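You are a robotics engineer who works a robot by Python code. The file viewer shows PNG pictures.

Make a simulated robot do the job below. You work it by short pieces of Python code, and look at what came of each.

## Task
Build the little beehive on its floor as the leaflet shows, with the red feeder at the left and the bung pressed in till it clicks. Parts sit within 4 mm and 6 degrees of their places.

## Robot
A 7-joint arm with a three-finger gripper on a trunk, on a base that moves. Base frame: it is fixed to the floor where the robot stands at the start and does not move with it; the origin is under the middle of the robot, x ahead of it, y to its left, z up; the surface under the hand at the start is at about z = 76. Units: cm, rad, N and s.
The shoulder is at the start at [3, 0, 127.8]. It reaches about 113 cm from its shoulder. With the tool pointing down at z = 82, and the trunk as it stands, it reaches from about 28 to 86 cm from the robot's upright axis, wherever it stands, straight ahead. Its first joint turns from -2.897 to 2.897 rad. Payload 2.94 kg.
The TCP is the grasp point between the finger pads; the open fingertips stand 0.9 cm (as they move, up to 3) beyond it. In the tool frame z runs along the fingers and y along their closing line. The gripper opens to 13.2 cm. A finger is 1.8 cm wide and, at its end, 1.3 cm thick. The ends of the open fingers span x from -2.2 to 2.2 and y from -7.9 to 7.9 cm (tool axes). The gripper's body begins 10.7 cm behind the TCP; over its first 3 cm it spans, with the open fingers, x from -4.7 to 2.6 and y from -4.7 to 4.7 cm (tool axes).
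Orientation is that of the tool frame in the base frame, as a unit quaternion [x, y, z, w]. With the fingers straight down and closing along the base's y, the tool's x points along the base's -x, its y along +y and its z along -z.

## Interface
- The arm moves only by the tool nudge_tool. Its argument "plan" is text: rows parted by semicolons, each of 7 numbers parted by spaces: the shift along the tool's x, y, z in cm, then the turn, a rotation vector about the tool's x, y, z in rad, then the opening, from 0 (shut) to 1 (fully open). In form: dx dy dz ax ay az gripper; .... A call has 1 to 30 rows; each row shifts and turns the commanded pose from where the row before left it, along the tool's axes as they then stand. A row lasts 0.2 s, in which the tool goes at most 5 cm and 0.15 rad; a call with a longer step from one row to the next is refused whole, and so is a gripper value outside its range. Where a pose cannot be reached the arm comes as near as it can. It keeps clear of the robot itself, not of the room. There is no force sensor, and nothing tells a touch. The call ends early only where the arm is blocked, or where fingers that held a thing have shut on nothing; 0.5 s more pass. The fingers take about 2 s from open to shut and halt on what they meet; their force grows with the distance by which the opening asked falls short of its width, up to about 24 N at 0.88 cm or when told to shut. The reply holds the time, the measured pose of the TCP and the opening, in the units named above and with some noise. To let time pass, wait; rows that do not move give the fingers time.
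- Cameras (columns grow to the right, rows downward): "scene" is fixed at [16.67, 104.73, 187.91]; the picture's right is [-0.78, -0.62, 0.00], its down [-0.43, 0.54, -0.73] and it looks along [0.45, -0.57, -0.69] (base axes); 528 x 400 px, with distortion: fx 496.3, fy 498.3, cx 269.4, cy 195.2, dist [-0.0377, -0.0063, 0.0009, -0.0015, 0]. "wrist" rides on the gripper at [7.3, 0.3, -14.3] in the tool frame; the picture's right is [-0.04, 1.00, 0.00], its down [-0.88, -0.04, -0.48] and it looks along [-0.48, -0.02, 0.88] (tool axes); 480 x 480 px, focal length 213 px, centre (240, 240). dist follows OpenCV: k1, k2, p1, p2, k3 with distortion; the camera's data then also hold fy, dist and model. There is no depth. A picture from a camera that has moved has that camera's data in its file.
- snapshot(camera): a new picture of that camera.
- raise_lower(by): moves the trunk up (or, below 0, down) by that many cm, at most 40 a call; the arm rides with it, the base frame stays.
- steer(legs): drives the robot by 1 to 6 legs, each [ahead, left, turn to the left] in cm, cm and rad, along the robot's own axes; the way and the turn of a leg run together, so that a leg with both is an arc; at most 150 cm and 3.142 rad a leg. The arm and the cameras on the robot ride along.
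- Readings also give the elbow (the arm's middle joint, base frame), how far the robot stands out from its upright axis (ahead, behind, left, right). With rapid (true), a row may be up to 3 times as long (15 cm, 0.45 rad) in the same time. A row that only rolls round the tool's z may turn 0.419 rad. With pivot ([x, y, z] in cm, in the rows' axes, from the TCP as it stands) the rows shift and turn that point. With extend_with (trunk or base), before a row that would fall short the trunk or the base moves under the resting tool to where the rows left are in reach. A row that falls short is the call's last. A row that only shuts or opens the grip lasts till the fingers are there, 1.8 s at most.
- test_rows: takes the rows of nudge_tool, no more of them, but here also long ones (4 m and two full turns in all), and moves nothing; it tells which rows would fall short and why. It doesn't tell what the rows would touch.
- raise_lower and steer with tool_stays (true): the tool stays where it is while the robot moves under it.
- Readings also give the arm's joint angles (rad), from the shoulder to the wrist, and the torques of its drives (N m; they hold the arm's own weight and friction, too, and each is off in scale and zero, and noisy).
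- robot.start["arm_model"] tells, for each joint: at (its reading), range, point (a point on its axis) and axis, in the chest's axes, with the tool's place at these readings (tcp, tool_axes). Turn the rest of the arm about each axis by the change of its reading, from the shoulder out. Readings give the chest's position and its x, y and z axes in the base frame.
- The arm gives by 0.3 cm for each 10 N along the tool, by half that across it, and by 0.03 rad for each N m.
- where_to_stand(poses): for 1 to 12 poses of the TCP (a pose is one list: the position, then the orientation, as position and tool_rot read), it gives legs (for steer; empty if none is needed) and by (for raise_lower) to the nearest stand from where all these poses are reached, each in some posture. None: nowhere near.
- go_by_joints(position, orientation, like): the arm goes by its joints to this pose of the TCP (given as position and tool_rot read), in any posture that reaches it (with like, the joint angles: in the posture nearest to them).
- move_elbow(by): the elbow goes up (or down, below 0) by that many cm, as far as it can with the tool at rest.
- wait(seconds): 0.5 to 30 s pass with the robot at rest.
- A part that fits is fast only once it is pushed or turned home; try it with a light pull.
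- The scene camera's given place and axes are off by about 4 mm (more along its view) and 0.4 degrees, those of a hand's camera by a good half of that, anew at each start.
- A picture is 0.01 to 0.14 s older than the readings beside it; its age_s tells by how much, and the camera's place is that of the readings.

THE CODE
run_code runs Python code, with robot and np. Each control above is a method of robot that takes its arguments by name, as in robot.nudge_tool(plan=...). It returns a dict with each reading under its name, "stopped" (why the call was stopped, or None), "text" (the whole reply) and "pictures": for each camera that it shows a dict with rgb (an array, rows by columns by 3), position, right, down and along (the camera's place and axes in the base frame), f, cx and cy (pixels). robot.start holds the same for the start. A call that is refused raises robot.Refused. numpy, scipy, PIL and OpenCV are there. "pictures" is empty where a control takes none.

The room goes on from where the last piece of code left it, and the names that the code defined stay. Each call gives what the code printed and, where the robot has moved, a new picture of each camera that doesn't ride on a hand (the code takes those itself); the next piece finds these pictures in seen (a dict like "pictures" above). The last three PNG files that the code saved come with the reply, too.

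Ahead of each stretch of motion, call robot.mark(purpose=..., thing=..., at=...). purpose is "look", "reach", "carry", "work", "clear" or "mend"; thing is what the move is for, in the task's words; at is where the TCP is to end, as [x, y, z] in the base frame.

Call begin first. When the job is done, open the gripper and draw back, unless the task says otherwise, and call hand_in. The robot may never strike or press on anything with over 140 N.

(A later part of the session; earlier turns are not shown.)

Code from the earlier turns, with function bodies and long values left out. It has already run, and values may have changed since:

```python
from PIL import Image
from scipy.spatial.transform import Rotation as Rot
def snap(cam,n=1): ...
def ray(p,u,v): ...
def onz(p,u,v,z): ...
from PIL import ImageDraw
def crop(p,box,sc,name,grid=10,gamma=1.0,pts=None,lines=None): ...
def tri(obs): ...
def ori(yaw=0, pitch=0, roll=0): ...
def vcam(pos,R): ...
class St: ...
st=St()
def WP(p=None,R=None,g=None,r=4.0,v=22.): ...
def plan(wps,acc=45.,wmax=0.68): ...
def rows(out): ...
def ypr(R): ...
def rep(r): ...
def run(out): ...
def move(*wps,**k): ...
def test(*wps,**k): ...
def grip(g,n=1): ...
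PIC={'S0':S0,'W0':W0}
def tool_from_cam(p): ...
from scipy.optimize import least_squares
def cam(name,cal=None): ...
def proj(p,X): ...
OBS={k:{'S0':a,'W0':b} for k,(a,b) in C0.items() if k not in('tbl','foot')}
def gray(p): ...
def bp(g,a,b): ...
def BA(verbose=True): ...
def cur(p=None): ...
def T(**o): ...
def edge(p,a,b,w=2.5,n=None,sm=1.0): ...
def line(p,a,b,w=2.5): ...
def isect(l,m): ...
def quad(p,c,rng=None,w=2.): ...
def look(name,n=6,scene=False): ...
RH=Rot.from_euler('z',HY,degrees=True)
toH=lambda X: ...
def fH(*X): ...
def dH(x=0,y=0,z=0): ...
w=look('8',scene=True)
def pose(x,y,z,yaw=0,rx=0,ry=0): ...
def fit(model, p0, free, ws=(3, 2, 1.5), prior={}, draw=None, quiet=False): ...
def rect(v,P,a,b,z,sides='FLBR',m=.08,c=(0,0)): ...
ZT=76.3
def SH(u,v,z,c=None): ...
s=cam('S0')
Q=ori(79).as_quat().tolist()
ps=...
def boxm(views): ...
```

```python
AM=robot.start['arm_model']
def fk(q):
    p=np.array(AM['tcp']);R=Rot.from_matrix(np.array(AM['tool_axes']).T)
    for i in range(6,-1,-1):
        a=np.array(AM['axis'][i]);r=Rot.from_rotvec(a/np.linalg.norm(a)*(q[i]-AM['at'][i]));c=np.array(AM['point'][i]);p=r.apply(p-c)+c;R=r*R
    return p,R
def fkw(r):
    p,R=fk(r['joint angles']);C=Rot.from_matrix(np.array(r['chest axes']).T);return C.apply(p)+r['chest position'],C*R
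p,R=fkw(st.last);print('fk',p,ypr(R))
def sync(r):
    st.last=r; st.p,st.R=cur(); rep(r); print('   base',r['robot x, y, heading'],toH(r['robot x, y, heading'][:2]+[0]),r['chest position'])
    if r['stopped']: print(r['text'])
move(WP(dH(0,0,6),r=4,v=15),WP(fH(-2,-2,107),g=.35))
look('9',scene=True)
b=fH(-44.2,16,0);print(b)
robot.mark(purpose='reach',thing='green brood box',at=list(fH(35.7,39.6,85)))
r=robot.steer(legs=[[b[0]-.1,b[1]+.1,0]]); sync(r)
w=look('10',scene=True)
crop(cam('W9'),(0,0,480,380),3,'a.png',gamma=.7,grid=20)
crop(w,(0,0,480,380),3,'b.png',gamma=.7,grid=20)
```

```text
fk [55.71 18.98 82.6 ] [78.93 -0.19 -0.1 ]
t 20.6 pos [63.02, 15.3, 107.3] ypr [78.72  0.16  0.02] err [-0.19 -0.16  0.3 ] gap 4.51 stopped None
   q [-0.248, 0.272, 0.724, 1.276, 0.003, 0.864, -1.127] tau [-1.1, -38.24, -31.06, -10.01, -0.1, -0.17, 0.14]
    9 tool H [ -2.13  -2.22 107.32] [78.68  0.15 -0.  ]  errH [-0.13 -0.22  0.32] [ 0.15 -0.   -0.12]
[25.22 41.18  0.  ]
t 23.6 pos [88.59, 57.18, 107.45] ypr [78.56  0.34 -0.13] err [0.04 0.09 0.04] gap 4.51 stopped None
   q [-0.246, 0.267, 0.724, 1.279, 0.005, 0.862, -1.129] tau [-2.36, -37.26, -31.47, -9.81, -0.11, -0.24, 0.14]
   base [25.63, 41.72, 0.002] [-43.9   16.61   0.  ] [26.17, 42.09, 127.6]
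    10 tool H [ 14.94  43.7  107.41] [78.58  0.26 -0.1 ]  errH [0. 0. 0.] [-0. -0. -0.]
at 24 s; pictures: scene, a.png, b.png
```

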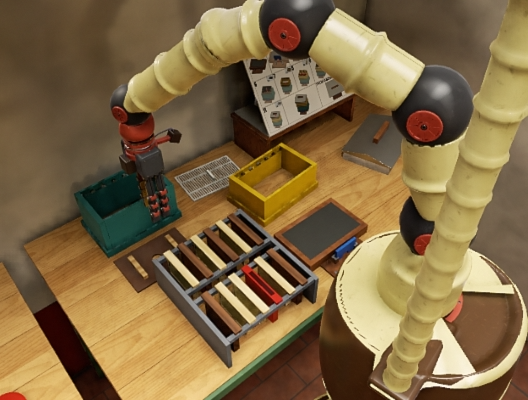

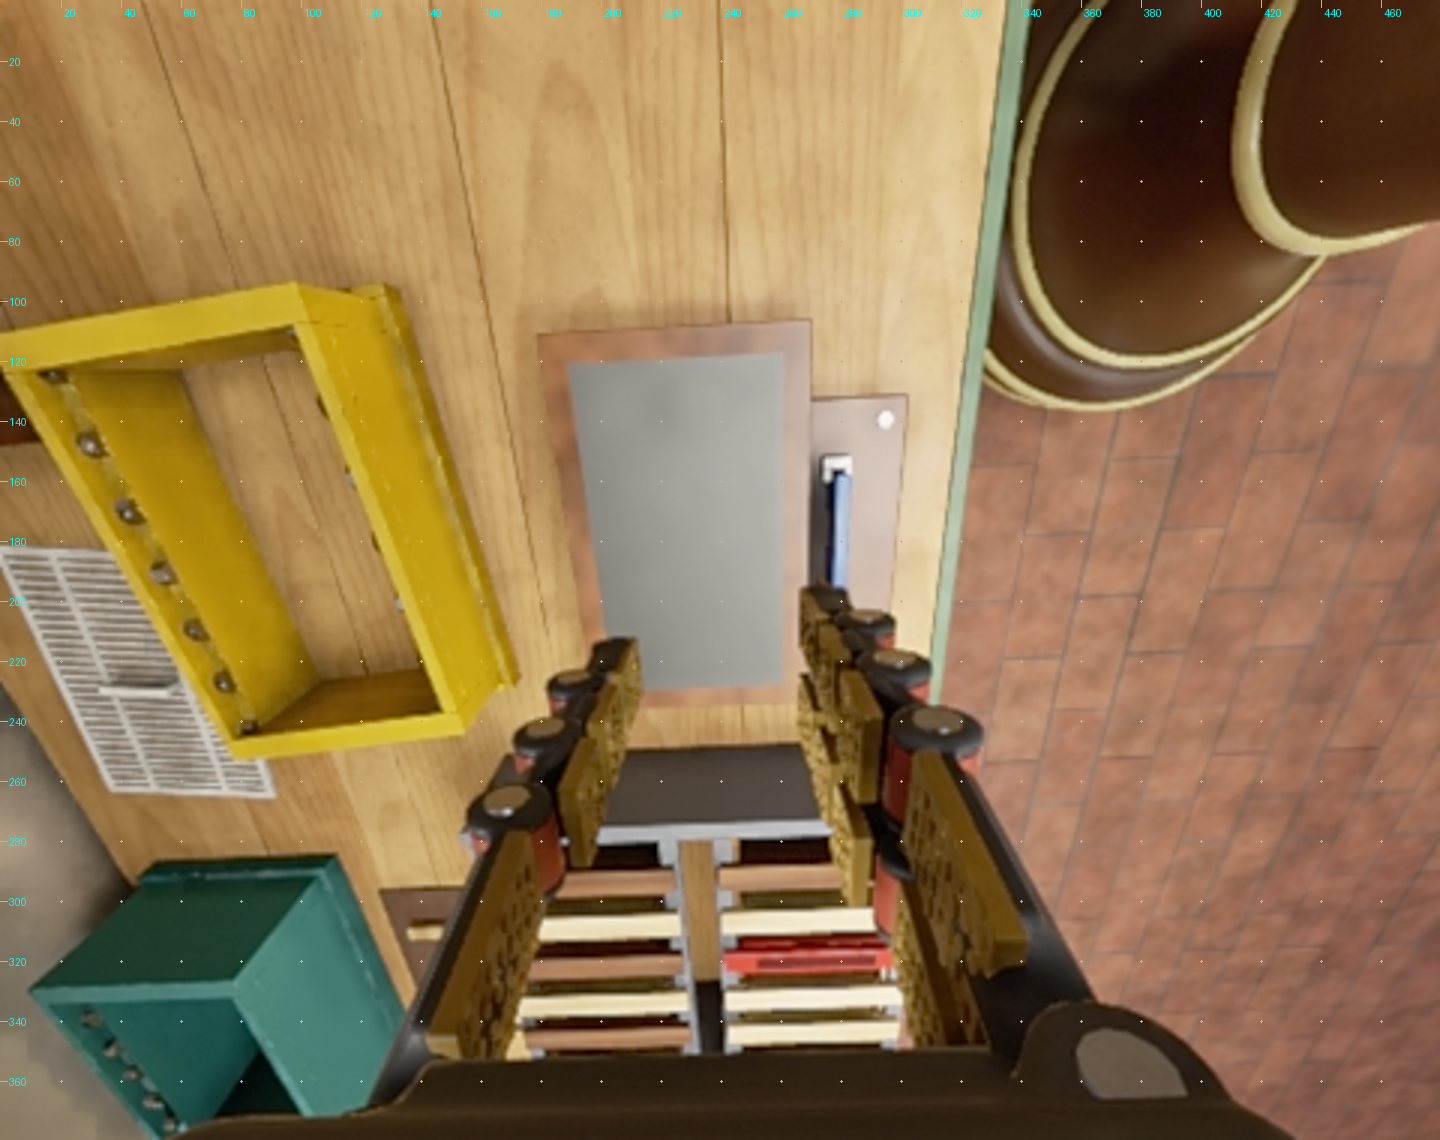

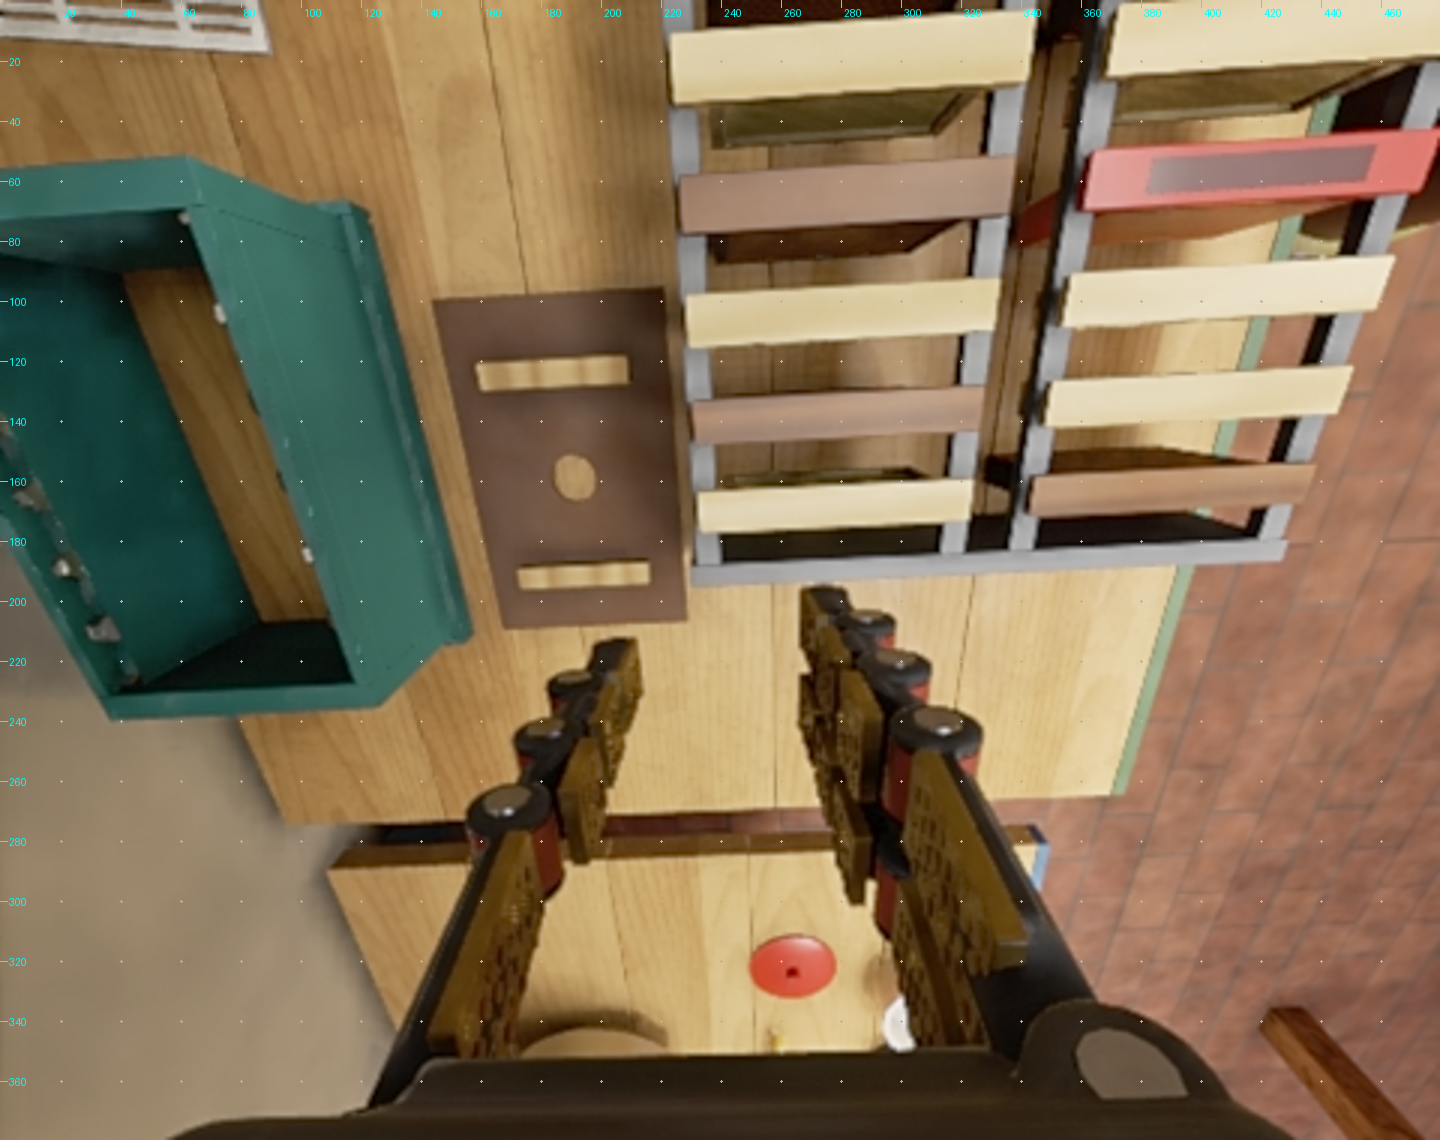

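```python
def add(n,**o): OBS.setdefault(n,{}).update({k:tuple(v) for k,v in o.items()})
q=quad(PIC['W9'],[(261,117.3),(260.5,227.3),(204,229),(189.3,121)],{1:(.05,.75),2:(.25,.95)},w=1.5)
for k,u in zip(('FR','FL','BL','BR'),q): add('gi'+k,W9=u)
add('foFR',W9=(270.3,106));add('foBR',W9=(178.7,111));add('scR',W9=(295,139.3));add('yFR',W9=(99.3,93.3));add('yFL',W9=(154,244),S0=(264.3,201));add('yBL',W9=(78.7,252.7),S0=(227.7,176))
add('gFR',W9=(79.3,327.3),W10=(62.7,51),S0=(173.5,183.7));add('gBR',W9=(9.7,330),S0=(145,158));add('gFL',W10=(126,235.3),S0=(98.5,223));add('gBL',W10=(36.7,239.7),S0=(73.3,193.3))
add('exFL',W9=(91.7,265.5),W10=(90.5,18),S0=(194,201));add('exBL',W9=(37.3,263.7),S0=(173.3,177.3))
q=quad(PIC['W10'],[(221,95.3),(228.5,206.3),(167.7,209.3),(143.7,99.3)],w=1.5);print(q)
add('crFL',W10=q[1],S0=(137.7,291.3));add('crBL',W10=q[2],S0=(112.6,261.4));add('crBR',W10=q[3],S0=(174.3,226.6),W9=(127,295.7))
add('rkBL',W10=(231,194.3),S0=(151.5,259.3));add('rkFL',W10=(427.7,185.7),S0=(226.5,345.5));add('tbBL',W10=(95.7,274.3),S0=(23.3,245.5))
for k in list(OBS):
    if k[:2]=='lf' and k not in('lf0','lf2','lf5','lf7'): del OBS[k]
PT=BA(False)
def showPT(keys=None):
    for n in keys or PT: print(n,toH(PT[n]),{v:(proj(cam(v),PT[n])[0]-u).round(1).tolist() for v,u in OBS[n].items()})
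showPT()
```

```text
[[221.07  94.98]
 [229.02 206.91]
 [167.23 209.57]
 [142.96  99.11]]
w [ 0.24  0.11  0.06  0.12  0.02 -0.26] [0.06 0.04 0.09 0.11 0.12 0.08] 
s [-0.48 -0.08  0.83  0.2   0.39  0.  ] [0.31 0.25 0.36 0.11 0.14 0.09] 
fing [2.   2.96 6.71 0.86] {'W0': array([ 0.05,  0.  ,  0.02, -0.01, -0.14,  0.01]), 'W1': array([-0.03, -0.02, -0.01, -0.06,  0.06, -0.04]), 'W10': array([-0.03, -0.02,  0.01, -0.09,  0.07, -0.06]), 'W2': array([-0.04, -0.03, -0.01, -0.06,  0.04,  0.05]), 'W3': array([ 0.03,  0.03,  0.01,  0.  , -0.  ,  0.01]), 'W5': array([ 0.02,  0.02, -0.06,  0.  ,  0.03,  0.02]), 'W9': array([ 0.01,  0.03,  0.02,  0.1 , -0.04, -0.03])}
lbR [-14.17  -7.85  76.38] {'S0': [0.3, 0.1], 'W0': [0.1, 0.0], 'W5': [-0.1, 0.0]}
lbL [-14.24   7.94  76.54] {'S0': [0.2, 0.2], 'W0': [0.0, 0.2]}
scR [-12.75  -6.58  76.97] {'S0': [0.3, -0.3], 'W0': [-0.3, -0.1], 'W5': [0.1, 0.2], 'W9': [-0.2, 0.1]}
scL [-12.76   6.63  76.97] {'S0': [-0.0, -0.0], 'W0': [-0.0, -0.0]}
giFR [ -6.14 -10.49  79.26] {'S0': [-0.2, 0.0], 'W0': [-0.1, 0.1], 'W5': [-0.0, -0.0], 'W9': [0.3, 0.1]}
giFL [-6.13 10.53 79.28] {'S0': [-0.2, 0.1], 'W0': [0.2, 0.3], 'W5': [-0.1, -0.3], 'W9': [0.4, 0.0]}
foFR [ -7.71 -12.05  79.13] {'S0': [0.5, -0.1], 'W0': [-0.0, -0.2], 'W5': [-0.2, 0.1], 'W9': [0.0, 0.0]}
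bung [ -8.99 -33.3   77.55] {'S0': [0.2, -0.1], 'W0': [0.1, -0.1], 'W2': [-0.1, -0.0]}
yFR [ 16.8  -14.17  86.22] {'S0': [0.7, 0.1], 'W0': [-0.0, -0.4], 'W9': [-0.3, 0.3]}
yBR [ 32.52 -12.69  86.35] {'S0': [-0.1, -0.3], 'W0': [0.1, -0.3]}
leafBR [ 34.45 -51.15  89.29] {'W1': [-0.2, 0.1], 'W0': [0.1, 0.3], 'S0': [-0.2, 1.2]}
gateR [ -5.86 -49.93  80.75] {'W2': [0.0, -0.2], 'W0': [0.1, -0.0], 'S0': [0.2, 0.0], 'W3': [-0.1, 0.1]}
gateL [ -5.89 -41.96  80.79] {'W2': [0.2, -0.0], 'W0': [-0.1, 0.2], 'S0': [-0.3, 0.0], 'W3': [0.0, 0.0]}
rFL [  3.97 -37.34  79.72] {'S0': [0.3, 0.4], 'W0': [-0.1, 0.2], 'W2': [-0.0, 0.1]}
rFR [ 12.7  -62.56  79.39] {'S0': [-0.0, -0.0], 'W2': [0.0, -0.0]}
rBL [ 21.7  -31.45  79.81] {'S0': [0.0, -0.3], 'W0': [0.2, 0.1], 'W2': [0.1, -0.1]}
rBR [ 30.49 -56.65  79.7 ] {'S0': [0.1, 0.2], 'W0': [-0.0, 0.1]}
ridL [ 12.8  -34.39  81.89] {'S0': [0.1, 0.1], 'W2': [-0.0, 0.0]}
hLB [ 16.16 -40.92  83.77] {'W0': [-0.3, -0.1], 'W2': [-0.1, 0.1], 'S0': [-0.1, 0.4]}
leafBL [34.31 -8.92 89.3 ] {'W1': [0.0, 0.0], 'S0': [0.1, 0.1]}
flB [ -7.66 -12.    76.13] {'W2': [0.2, -0.1], 'W0': [0.0, 0.1], 'S0': [-0.1, -0.1]}
lf0 [ 36.08 -42.2   92.23] {'W1': [-0.0, -0.1], 'S0': [-0.2, -0.2]}
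lf2 [ 36.27 -13.59  92.94] {'W1': [-0.0, -0.0], 'S0': [-0.0, -0.1]}
lf5 [ 40.58 -13.87 100.6 ] {'W1': [0.0, -0.0], 'S0': [-0.0, -0.0]}
lf7 [ 44.83 -37.83 108.18] {'W1': [0.0, -0.1], 'S0': [0.0, -0.3]}
giBL [ 6.32 10.53 79.4 ] {'W5': [0.0, 0.1], 'S0': [-0.2, -0.0], 'W9': [0.0, -0.3]}
giBR [  6.48 -10.47  79.18] {'W5': [-0.0, -0.2], 'S0': [-0.5, 0.0], 'W9': [0.2, 0.2]}
foBR [  7.9  -12.02  79.31] {'W5': [0.1, 0.0], 'S0': [0.1, -0.5], 'W9': [-0.1, -0.0]}
foBL [ 7.9  12.08 79.3 ] {'W5': [0.2, -0.1], 'S0': [-0.3, -0.8]}
ySkFL [13.94 10.32 76.15] {'W5': [-0.0, 0.0], 'S0': [0.1, 0.1]}
yFL [14.77  9.75 86.33] {'W9': [0.3, -0.2], 'S0': [-0.4, -0.4]}
yBL [30.31 11.24 86.11] {'W9': [-0.2, 0.1], 'S0': [0.2, 0.5]}
gFR [34.5  27.9  89.97] {'W9': [-0.3, 0.1], 'W10': [0.1, -0.1], 'S0': [-0.1, 0.3]}
gBR [50.3  28.16 89.92] {'W9': [-0.1, 0.0], 'S0': [0.1, 0.2]}
gFL [34.62 51.85 89.76] {'W10': [-0.1, 0.1], 'S0': [0.2, 0.1]}
gBL [50.31 52.03 89.64] {'W10': [-0.0, 0.0], 'S0': [0.0, 0.1]}
exFL [36.96 20.77 76.6 ] {'W9': [1.1, -0.1], 'W10': [-0.3, -0.1], 'S0': [-0.6, -0.1]}
exBL [50.85 19.52 76.72] {'W9': [0.2, -0.1], 'S0': [-0.1, -0.3]}
crFL [17.74 52.18 76.8 ] {'W10': [0.1, -0.2], 'S0': [-0.2, -0.0]}
crBL [31.74 52.35 76.39] {'W10': [-0.0, 0.0], 'S0': [0.0, 0.0]}
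crBR [31.58 31.51 76.48] {'W10': [0.4, -0.0], 'S0': [-0.0, 0.1], 'W9': [-0.9, -0.0]}
rkBL [16.56 46.45 86.96] {'W10': [-0.2, 0.2], 'S0': [0.5, 0.1]}
rkFL [-15.7   46.5   86.84] {'W10': [0.0, -0.0], 'S0': [-0.0, 0.0]}
tbBL [55.01 69.86 75.91] {'W10': [0.1, -0.1], 'S0': [-0.1, -0.2]}
at 24 s; pictures: none, as the robot has not moved
```

```python
ZT=76.1
w=WP(fH(35.35,39.9,107.4),ori(78.9)); test(w); move(w)
look('11')
sync(robot.raise_lower(by=-12))
w=look('12',scene=True)
crop(cam('W11'),(100,0,480,300),3,'b.png',gamma=.6,grid=20,pts=[PT[k] for k in('gFR','gFL','gBR','gBL')])
crop(w,(0,0,480,380),3,'a.png',gamma=.55,grid=20,pts=[PT[k] for k in('gFR','gFL','gBR','gBL')])
```

```text
7 rows every row is in reach
t 25.5 pos [107.83, 49.43, 107.3] ypr [79.13 -0.35  0.29] err [-0.04 -0.03 -0.1 ] gap 4.51 stopped None
   q [-0.094, 0.827, 0.403, 0.726, -0.002, 1.185, -1.286] tau [-1.65, -52.6, -33.99, -11.35, -0.16, -0.27, 0.16]
    11 tool H [ 35.28  39.81 107.31] [79.11 -0.33  0.27]  errH [-0.07 -0.09 -0.09] [-0.33  0.27  0.21]
t 27.4 pos [107.79, 49.44, 95.41] ypr [79.13 -0.16 -0.02] err [ 0.03  0.07 -0.02] gap 4.51 stopped None
   q [-0.094, 0.824, 0.414, 0.717, -0.003, 1.183, -1.286] tau [-1.52, -51.66, -34.81, -12.49, -0.07, -0.15, 0.09]
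   base [25.61, 41.69, 0.002] [-43.91  16.57   0.  ] [26.35, 42.28, 115.56]
    12 tool H [35.26 39.79 95.43] [79.13 -0.15  0.06]  errH [ 0.  0. -0.] [ 0.  0. -0.]
at 27 s; pictures: scene, b.png, a.png
```

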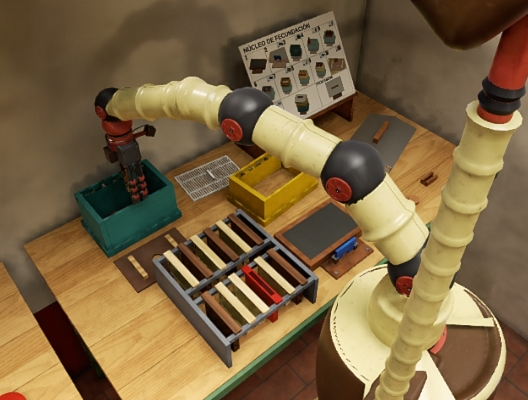

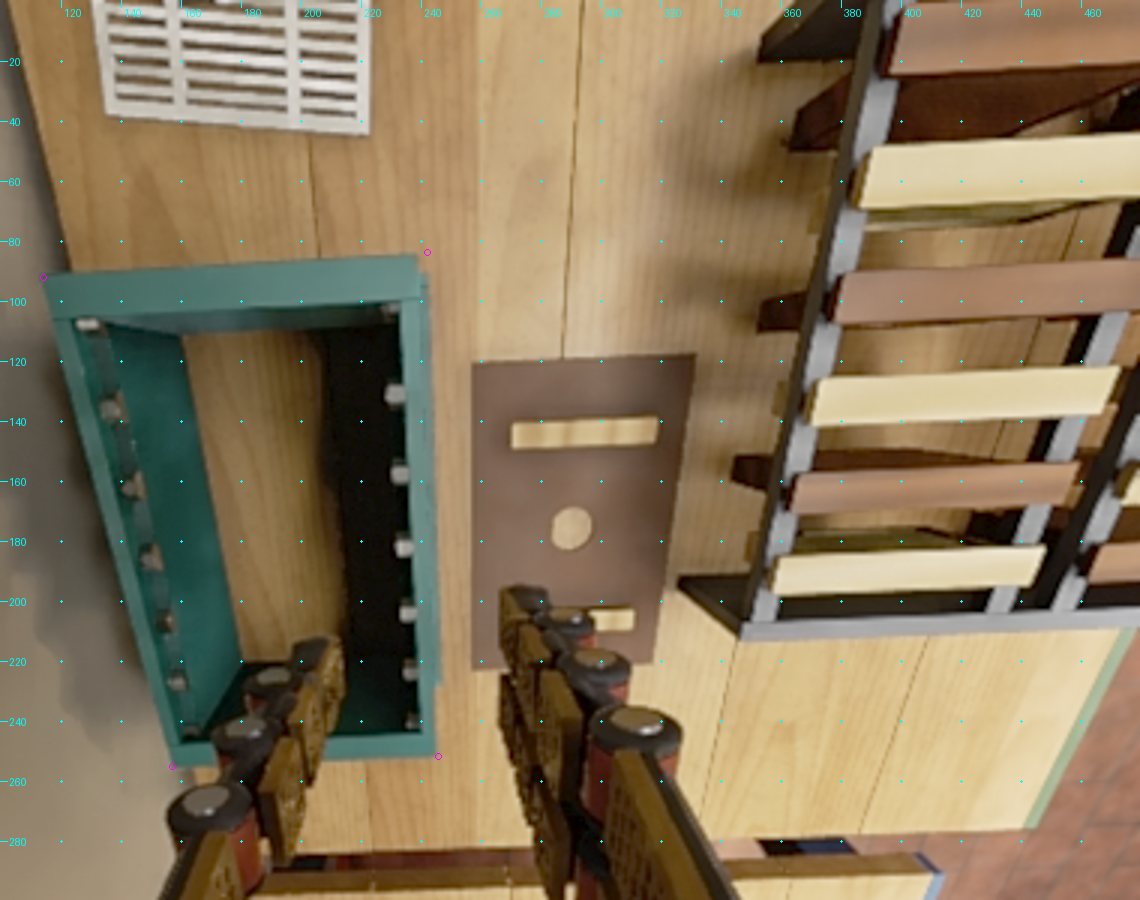

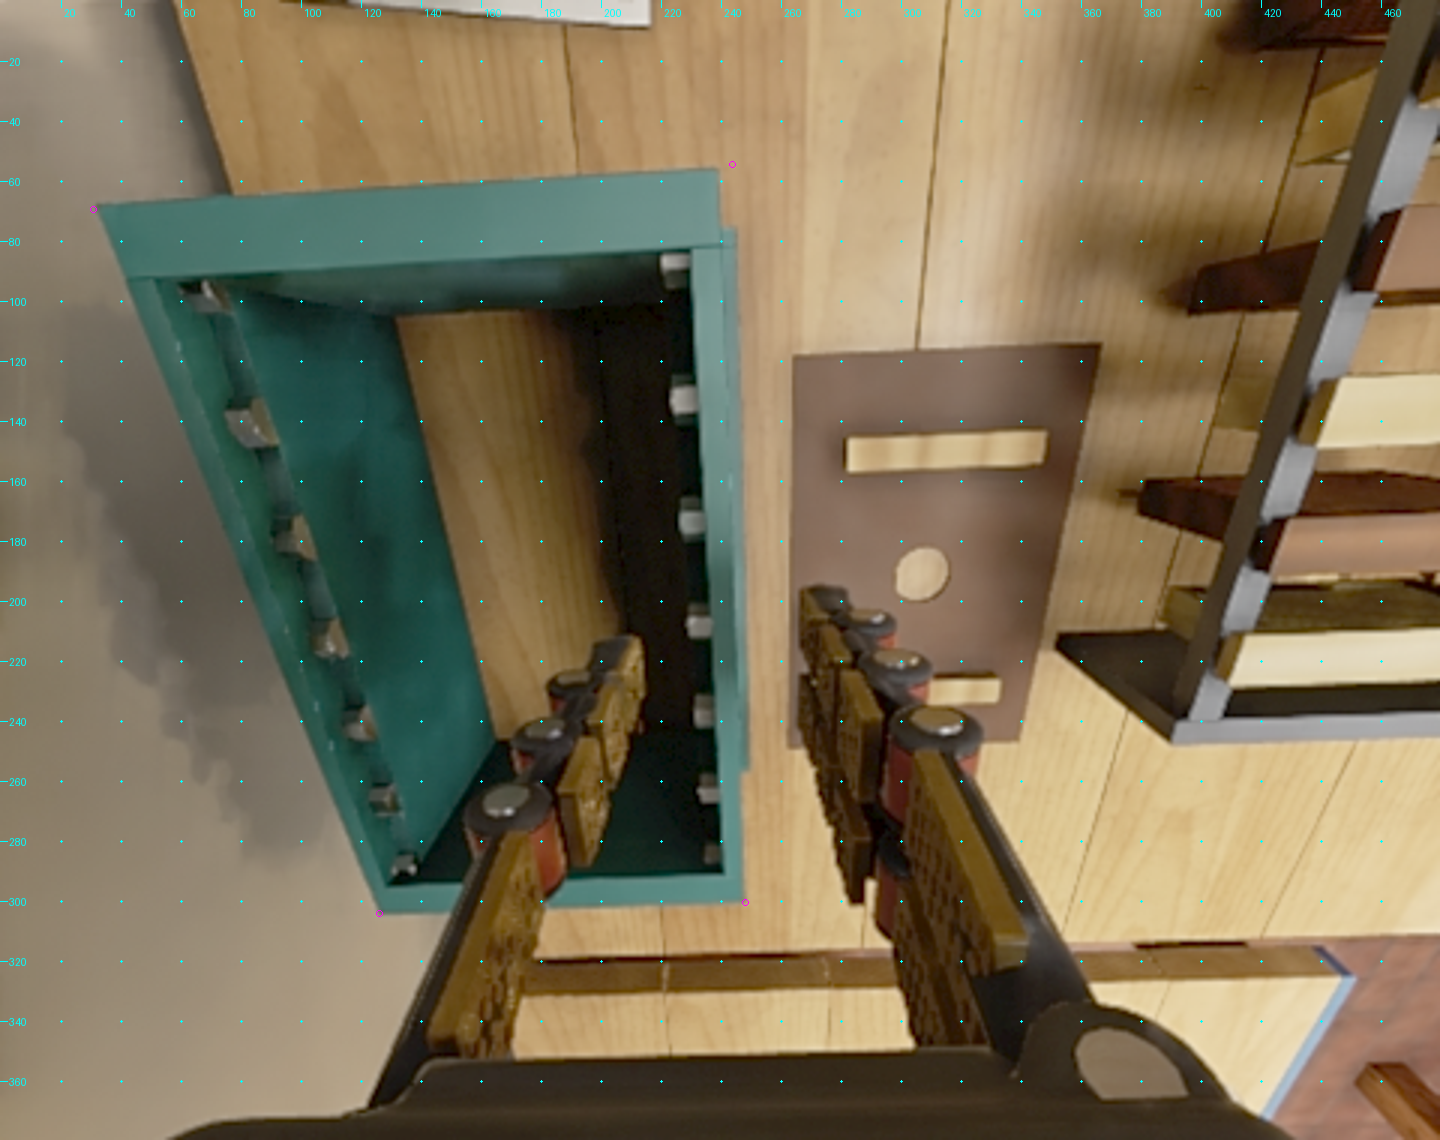

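```python
K4=('FR','FL','BL','BR')
q=quad(PIC['W12'],[(238.7,55.7),(247.3,300),(126.7,304),(31.5,67.7)],{0:(.01,.07),1:(.05,.5)},w=1.5); q[0]=(238.8,55.7);q[1]=(247.4,300.2);print(q)
for k,u in zip(K4,q): add('g'+k,W12=u)
q=quad(PIC['W11'],[(238.5,84.3),(244.6,251.5),(158,255),(115,90.7)],{1:(.05,.4)},w=1.5); q[0]=(238.6,84.3);q[1]=(244.6,251.5);print(q)
for k,u in zip(K4,q): add('g'+k,W11=u)
q=quad(PIC['W11'],[(331.3,117),(317,220.7),(257,222.5),(256.5,120.7)],{1:(.02,.1)},w=1.5)
add('crFR',W11=q[0],W10=(221.07,94.98),W12=(366.6,113.6));add('crBR',W11=q[3],W12=(264,118));add('crBL',W11=(257,222.6),W12=(262.5,249));add('crFL',W11=(317,220.7),W12=(339.4,246.6))
add('exFL',W11=(223,44.7),W12=(216.3,9.5));add('exBL',W11=(134.3,38));add('rkBL',W11=(346.5,213.3),W12=(391.3,248))
for k,v in (('gFR','W9'),('gFR','W10'),('gFL','W10'),('exFL','W9')): del OBS[k][v]
PT=BA(False); showPT([k for k in PT if k[:2] in('gF','gB','cr','ex','rk','gi','fo')])
w=cam('W12'); z=np.mean([PT['g'+k][2] for k in K4])
print('inner rim',[SH(*u,z,w) for u in ((230,82.5),(240.7,290),(128.5,295),(51,92.3))])
for zz in (z-1,): print('spacers',[SH(*u,zz,w) for u in ((220,89),(223,133),(226,173),(228.7,207),(231,236),(232.5,262.5),(234,283))])
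print('skirt',SH(245,75.5,ZT+1.6,w),SH(249,256,ZT+1.6,w))
crop(w,(195,70,260,220),8,'a.png',gamma=.5)
crop(w,(40,80,130,220),8,'b.png',gamma=.5)
```

```text
[[238.8   55.7 ]
 [247.4  300.2 ]
 [125.78 304.51]
 [ 30.73  67.46]]
[[238.6   84.3 ]
 [244.6  251.5 ]
 [157.05 255.57]
 [112.74  90.76]]
w [ 0.23  0.1   0.07  0.09  0.03 -0.24] [0.05 0.04 0.09 0.1  0.11 0.07] 
s [-0.4  -0.03  0.93  0.21  0.43  0.  ] [0.3  0.25 0.33 0.11 0.13 0.08] 
fing [2.   2.96 6.7  0.86] {'W0': array([ 0.05, -0.01,  0.01, -0.04, -0.14,  0.01]), 'W1': array([-0.03, -0.03, -0.01, -0.06,  0.07, -0.04]), 'W10': array([-0.  ,  0.  , -0.01, -0.05,  0.06, -0.02]), 'W11': array([-0.04, -0.01,  0.01,  0.11,  0.07,  0.03]), 'W12': array([-0.  ,  0.01,  0.01, -0.08,  0.01, -0.02]), 'W2': array([-0.04, -0.03, -0.01, -0.06,  0.04,  0.05]), 'W3': array([ 0.02,  0.02,  0.01,  0.  , -0.  ,  0.01]), 'W5': array([ 0.02,  0.01, -0.06, -0.  ,  0.03,  0.01]), 'W9': array([ 0.02,  0.04,  0.02,  0.05, -0.07, -0.09])}
giFR [ -6.14 -10.5   79.24] {'S0': [-0.2, 0.0], 'W0': [-0.1, 0.1], 'W5': [-0.1, -0.0], 'W9': [0.3, 0.1]}
giFL [-6.11 10.53 79.25] {'S0': [-0.2, 0.0], 'W0': [0.2, 0.3], 'W5': [-0.1, -0.3], 'W9': [0.5, 0.1]}
foFR [ -7.72 -12.06  79.12] {'S0': [0.5, -0.1], 'W0': [-0.0, -0.3], 'W5': [-0.2, 0.1], 'W9': [0.0, 0.0]}
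giBL [ 6.35 10.53 79.35] {'W5': [0.0, 0.1], 'S0': [-0.2, -0.0], 'W9': [0.1, -0.3]}
giBR [  6.5  -10.49  79.14] {'W5': [-0.0, -0.2], 'S0': [-0.5, 0.0], 'W9': [0.2, 0.2]}
foBR [  7.91 -12.04  79.26] {'W5': [0.1, 0.0], 'S0': [0.2, -0.5], 'W9': [-0.2, 0.0]}
foBL [ 7.93 12.08 79.25] {'W5': [0.2, -0.1], 'S0': [-0.3, -0.8]}
gFR [34.84 27.9  89.74] {'S0': [-0.6, 0.2], 'W12': [0.1, 0.0], 'W11': [-0.1, -0.2]}
gBR [50.31 28.04 89.88] {'W9': [0.0, -0.1], 'S0': [0.5, 0.1], 'W12': [-0.2, 0.1], 'W11': [0.2, 0.0]}
gFL [34.72 51.87 89.69] {'S0': [0.1, 0.0], 'W12': [-0.1, 0.0], 'W11': [0.0, 0.0]}
gBL [50.29 52.08 89.64] {'W10': [-0.1, 0.2], 'S0': [0.0, 0.1], 'W12': [0.2, 0.0], 'W11': [-0.2, -0.2]}
exFL [37.16 20.67 76.12] {'W10': [-0.1, -0.2], 'S0': [-0.5, 0.4], 'W11': [-0.3, 0.1], 'W12': [0.3, -0.0]}
exBL [51.11 19.47 76.54] {'W9': [-0.1, -0.2], 'S0': [-0.3, -0.4], 'W11': [0.2, 0.0]}
crFL [17.79 52.21 76.65] {'W10': [-0.1, -0.4], 'S0': [-0.2, 0.1], 'W11': [0.1, 0.0], 'W12': [0.0, 0.1]}
crBL [31.61 52.3  76.48] {'W10': [0.4, -0.2], 'S0': [0.4, -0.1], 'W11': [-0.2, 0.4], 'W12': [-0.2, 0.1]}
crBR [31.64 31.58 76.37] {'W10': [0.4, 0.2], 'S0': [-0.2, 0.2], 'W9': [-0.7, 0.1], 'W11': [0.1, -0.1], 'W12': [-0.1, -0.2]}
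rkBL [16.62 46.51 86.89] {'W10': [-0.4, 0.3], 'S0': [0.3, 0.1], 'W11': [0.8, 0.0], 'W12': [-0.2, -0.1]}
rkFL [-15.69  46.53  86.83] {'W10': [0.0, -0.0], 'S0': [-0.0, 0.0]}
crFR [17.72 31.59 76.29] {'W11': [-0.3, 0.0], 'W10': [0.1, 0.0], 'W12': [0.2, -0.0]}
inner rim [array([35.59, 29.47, 89.74]), array([35.5 , 50.12, 89.74]), array([49.45, 50.41, 89.74]), array([49.58, 29.57, 89.74])]
spacers [array([36.46, 29.72, 88.74]), array([36.45, 32.92, 88.74]), array([36.42, 36.37, 88.74]), array([36.37, 39.79, 88.74]), array([36.33, 43.17, 88.74]), array([36.35, 46.72, 88.74]), array([36.33, 49.82, 88.74])]
skirt [34.13 27.08 77.7 ] [34.08 52.91 77.7 ]
at 27 s; pictures: a.png, b.png
```

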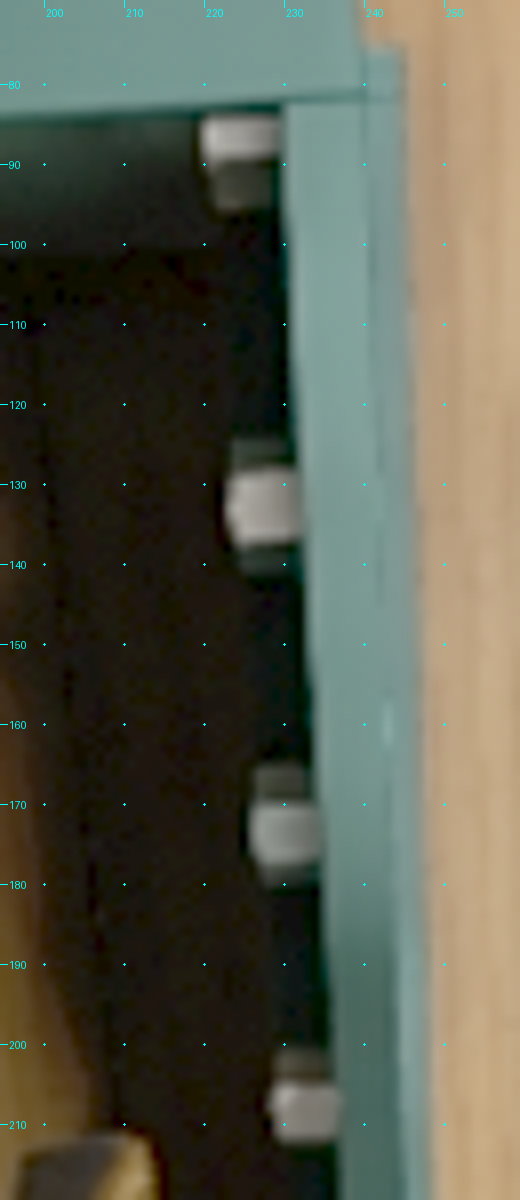

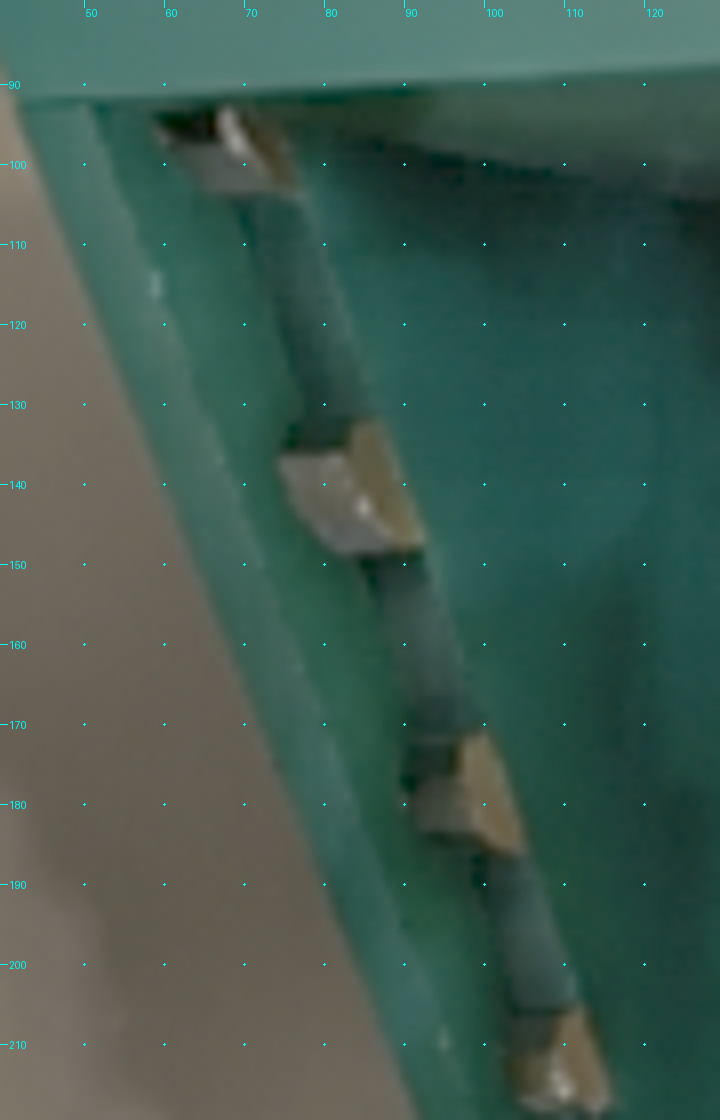

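```python
move(WP(fH(35.55,39.92,92),ori(79.25),r=2,v=15),WP(fH(35.55,39.92,85.2),g=.28,v=12))
look('13')
grip(0.)
look('14')
robot.mark(purpose='carry',thing='green brood box',at=list(fH(-6.9,0,87.3)))
move(WP(dH(0,0,4),v=8),acc=20)
w=look('15',scene=True)
ims=[crop(cam(k),(0,0,330,380),2,'a.png',gamma=.6,grid=20) for k in('W13','W14','W15')]
def cat(ims,fn):
    o=Image.new('RGB',(sum(i.width for i in ims),max(i.height for i in ims)));x=0
    for i in ims:o.paste(i,(x,0));x+=i.width
    o.save(fn)
cat(ims,'a.png')
```

```text
t 29.0 pos [108.06, 49.66, 85.02] ypr [79.13  0.06  0.25] err [-0.01  0.22 -0.18] gap 3.69 stopped None
   q [-0.096, 0.949, 0.44, 0.684, 0.002, 1.065, -1.286] tau [-1.38, -53.05, -33.86, -10.86, -0.12, -0.1, 0.1]
    13 tool H [35.43 40.08 84.98] [79.14  0.02  0.24]  errH [-0.12  0.16 -0.22] [ 0.02  0.24 -0.11]
t 30.2 pos [108.07, 49.64, 85.0] ypr [79.13  0.25 -0.06] err [ 0.   0.2 -0.2] gap 1.61 stopped None
   q [-0.094, 0.941, 0.445, 0.691, 0.005, 1.054, -1.292] tau [-1.86, -54.5, -33.62, -11.27, -0.1, -0.09, 0.12]
    14 tool H [35.49 40.1  85.05] [79.2   0.25 -0.04]  errH [-0.06  0.18 -0.15] [ 0.25 -0.04 -0.05]
t 31.5 pos [107.98, 49.62, 89.21] ypr [79.13  0.03  0.57] err [-0.09  0.18  0.01] gap 1.61 stopped None
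   q [-0.094, 0.902, 0.421, 0.702, 0.003, 1.117, -1.288] tau [-1.08, -59.6, -39.66, -14.09, -0.11, -0.6, 0.04]
    15 tool H [35.43 40.05 89.15] [79.11 -0.03  0.52]  errH [-0.12  0.13 -0.05] [-0.03  0.52 -0.14]
at 31 s; pictures: scene, a.png
```

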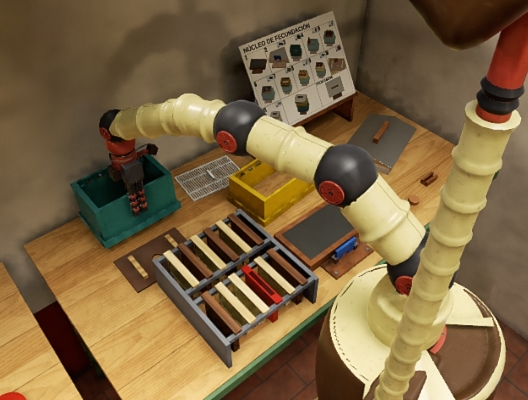

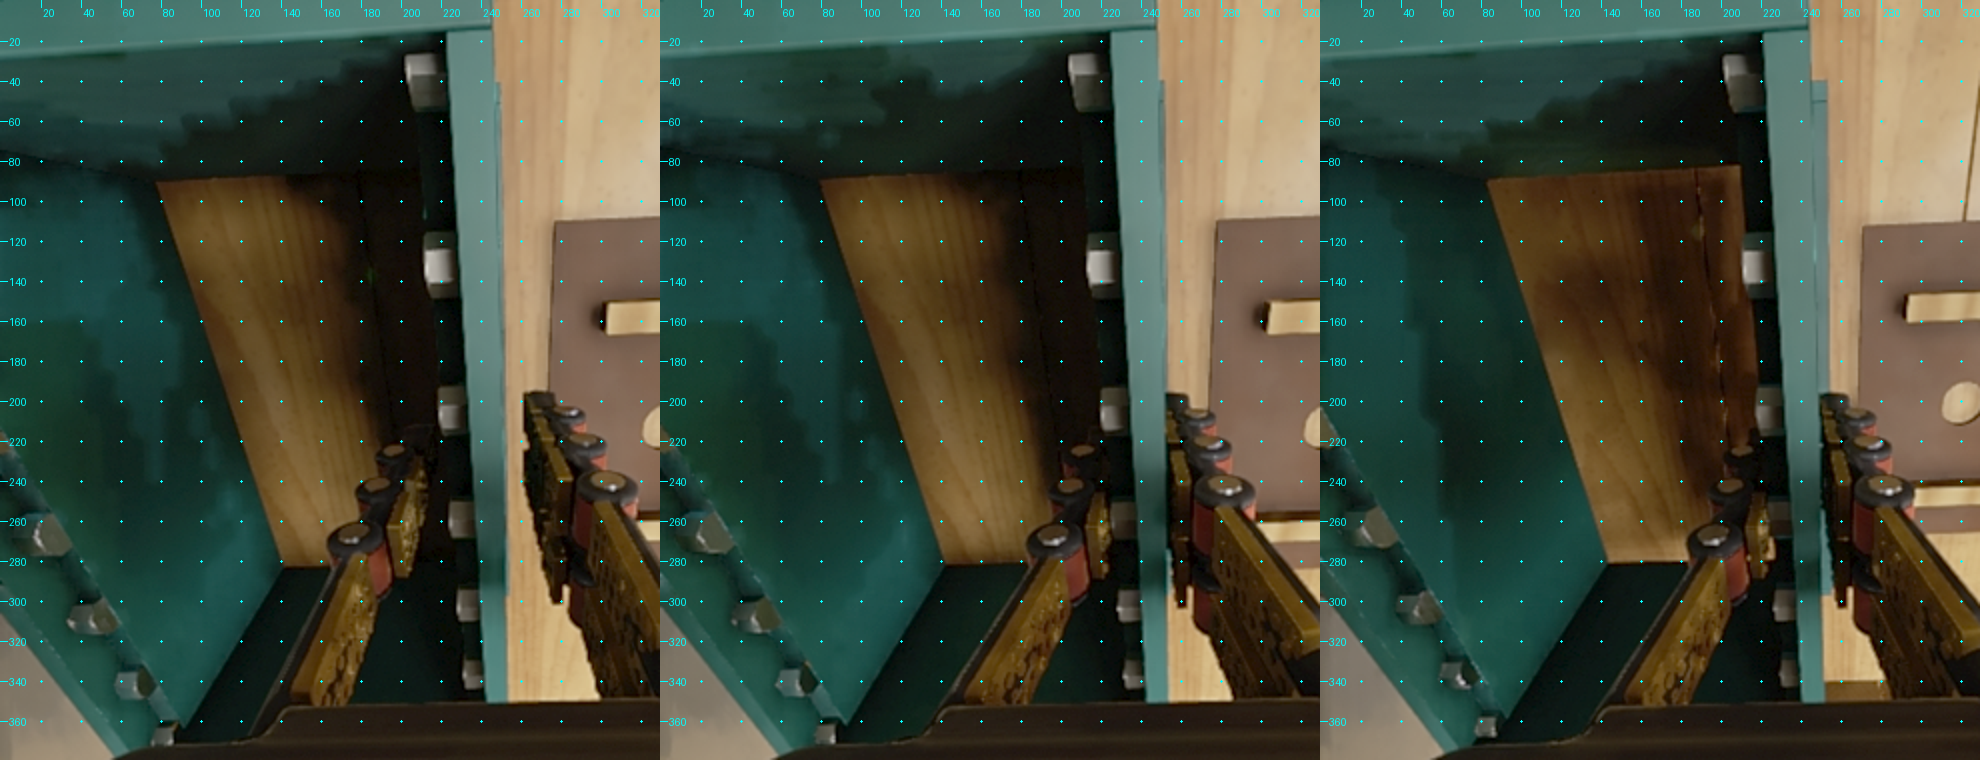

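```python
def PP(p): return pose(p['x'],p['y'],p['z'],p['yaw'],p.get('rx',0),p.get('ry',0))
def held(v,skirt=True):
    def m(p):
        P=PP(p)
        o=rect(v,P,p['a'],p['b'],0,[('B',.55,.95)])+rect(v,P,p['a']-.8,p['bi'],0,[('F',.05,.95),('R',.03,.55)])
        o+=rect(v,P,p['ai'],p['bi'],-p['hb'],[('R',.45,.95),('B',.05,.95),('L',.8,.97)])
        if skirt: o+=rect(v,P,p['ai'],p['bi'],-p['hb'],[('R',.05,.45),('F',.02,.12),('F',.25,.42)])
        return o
    return m
G0=dict(x=42.54,y=39.95,z=89.72,yaw=.3,rx=0,ry=0,a=7.8,b=12,ai=6.2,bi=10.4,hb=12.8)
def m12(p):
    P=PP(p);o=[]
    for v in('W11','W12'): o+=rect(v,P,p['a'],p['b'],0,['R','B',('L',.05,.4)])+rect(v,P,p['a']-.8,p['bi'],0,['F','R',('L',.05,.4)])+rect(v,P,p['ai'],p['bi'],-p['hb'],[('R',.45,.95),'B'])
    return o+held('W13',False)(p)
G0=fit(m12,G0,['x','y','z','yaw','a','b','ai','bi','hb'])
P6=['x','y','z','yaw','rx','ry']
G13=fit(held('W13',False),G0,P6)
G15=fit(held('W15'),dict(G0,z=93.6,ry=2),P6,ws=(5,3,2),draw=[('W15',(0,0,330,380),3,'a.png')])
```

```text
{'x': 42.57, 'y': 39.99, 'z': 89.59, 'yaw': 0.45, 'a': 7.87, 'b': 12.09, 'ai': 6.4, 'bi': 10.51, 'hb': 12.65}
  res [-0.1, 0.0, -0.0, 0.2, -0.2, 0.0, -0.1, -0.1, 0.1, 0.0, -0.1, 0.3, 0.2, 0.1, 0.2, 0.1, -0.0, -0.2, -0.0, -0.2, -0.0, -1.3]
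{'x': 42.56, 'y': 39.98, 'z': 89.57, 'yaw': 0.46, 'rx': 0.12, 'ry': -0.07}
  res [-0.0, -0.0, -0.0, 0.1, -0.0, -1.2]
{'x': 42.69, 'y': 39.92, 'z': 93.51, 'yaw': 0.12, 'rx': -0.27, 'ry': 1.71}
  res [-0.0, 0.0, -0.1, -0.0, 0.0, -1.5, 0.1, None, None]
at 31 s; pictures: a.png
```

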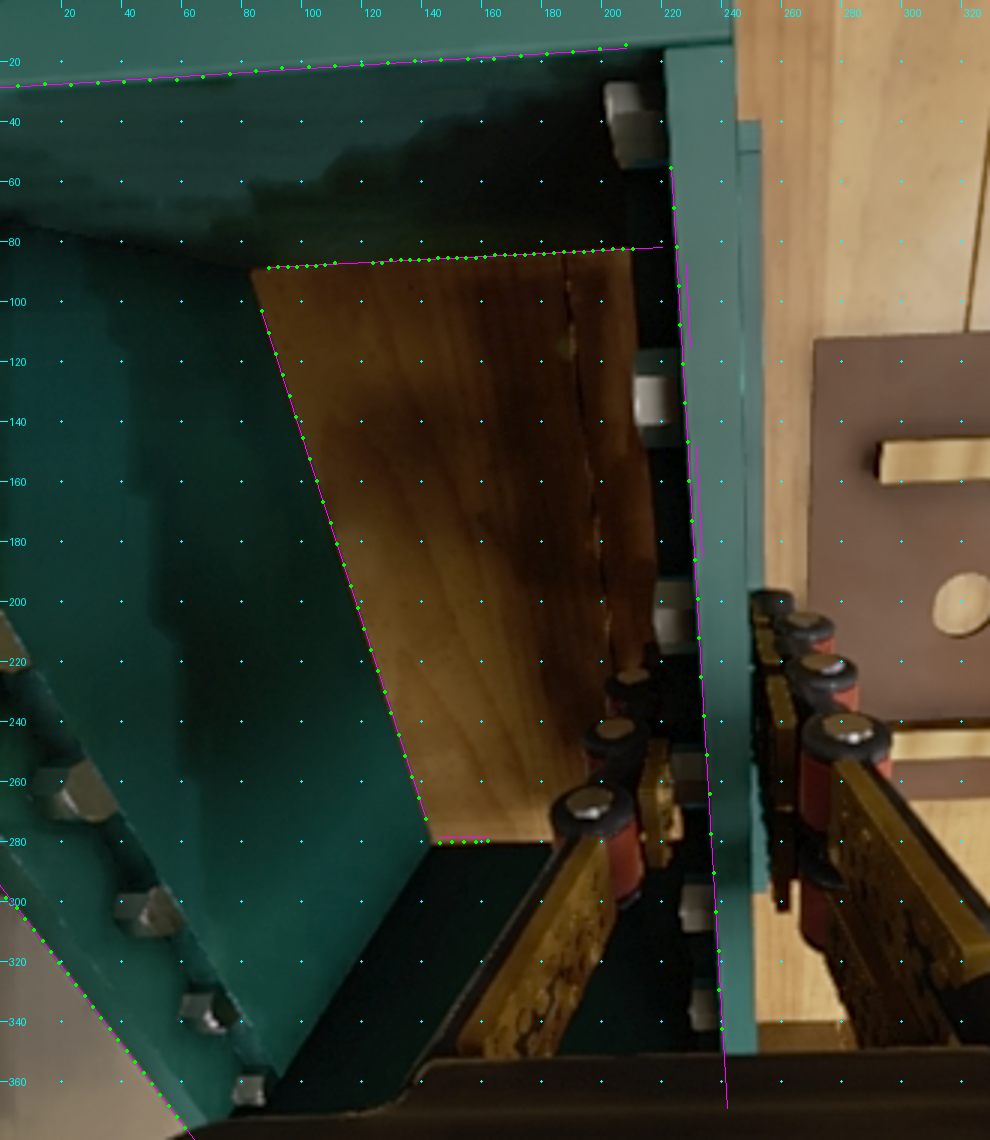

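```python
def held(v,skirt=True):
    def m(p):
        P=PP(p)
        return rect(v,P,p['a'],p['b'],0,[('B',.55,.95)])+rect(v,P,p['a']-.8,p['bi'],0,[('F',.05,.95),('R',.03,.55)])+rect(v,P,p['ai'],p['bi'],-p['hb'],[('R',.25,.95),('B',.05,.95)])
    return m
def OR(p): return RH*Rot.from_euler('ZYX',[p.get('yaw',0),p.get('ry',0),p.get('rx',0)],degrees=True)
def OC(p): return fH(p['x'],p['y'],p['z'])
def aim(p,des,ref=None):
    t,R=ref or (st.p,st.R); D=OR(des)*OR(p).inv(); return D.apply(t-OC(p))+OC(des),D*R
t,R=aim(G15,dict(x=.25,y=0,z=95.3)); print(toH(t),ypr(R))
ws=[WP(fH(35,39.5,102.5),r=5,v=15),WP(np.r_[t[:2],102.5],R,r=5,v=20),WP(t,v=10)]
test(*ws,acc=25); move(*ws,acc=25)
w=look('16',scene=True)
G16=fit(held('W16'),dict(G0,x=.25,y=0,z=95.3,yaw=0),P6,ws=(5,3,2),draw=[('W16',(0,0,330,380),3,'a.png')])
crop(cam('S16'),(250,140,400,290),6,'b.png',gamma=.7)
```

```text
[-6.76  0.03 90.78] [79.13  0.27 -1.71]
26 rows every row is in reach
t 37.8 pos [58.88, 18.44, 90.73] ypr [78.97  0.37 -1.35] err [-0.04  0.08 -0.05] gap 1.61 stopped None
   q [0.672, -0.223, 0.951, 1.887, 0.037, 0.504, -2.084] tau [-1.31, -23.48, -28.63, -9.01, 0.02, -0.69, 0.12]
    16 tool H [-6.84  0.08 90.69] [79.01  0.32 -1.42]  errH [-0.08  0.05 -0.09] [ 0.05  0.28 -0.12]
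{'x': 0.26, 'y': -0.06, 'z': 95.3, 'yaw': -0.03, 'rx': -0.01, 'ry': 0.03}
  res [0.0, -0.0, -0.0, 0.1, -0.0]
at 38 s; pictures: scene, a.png, b.png
```

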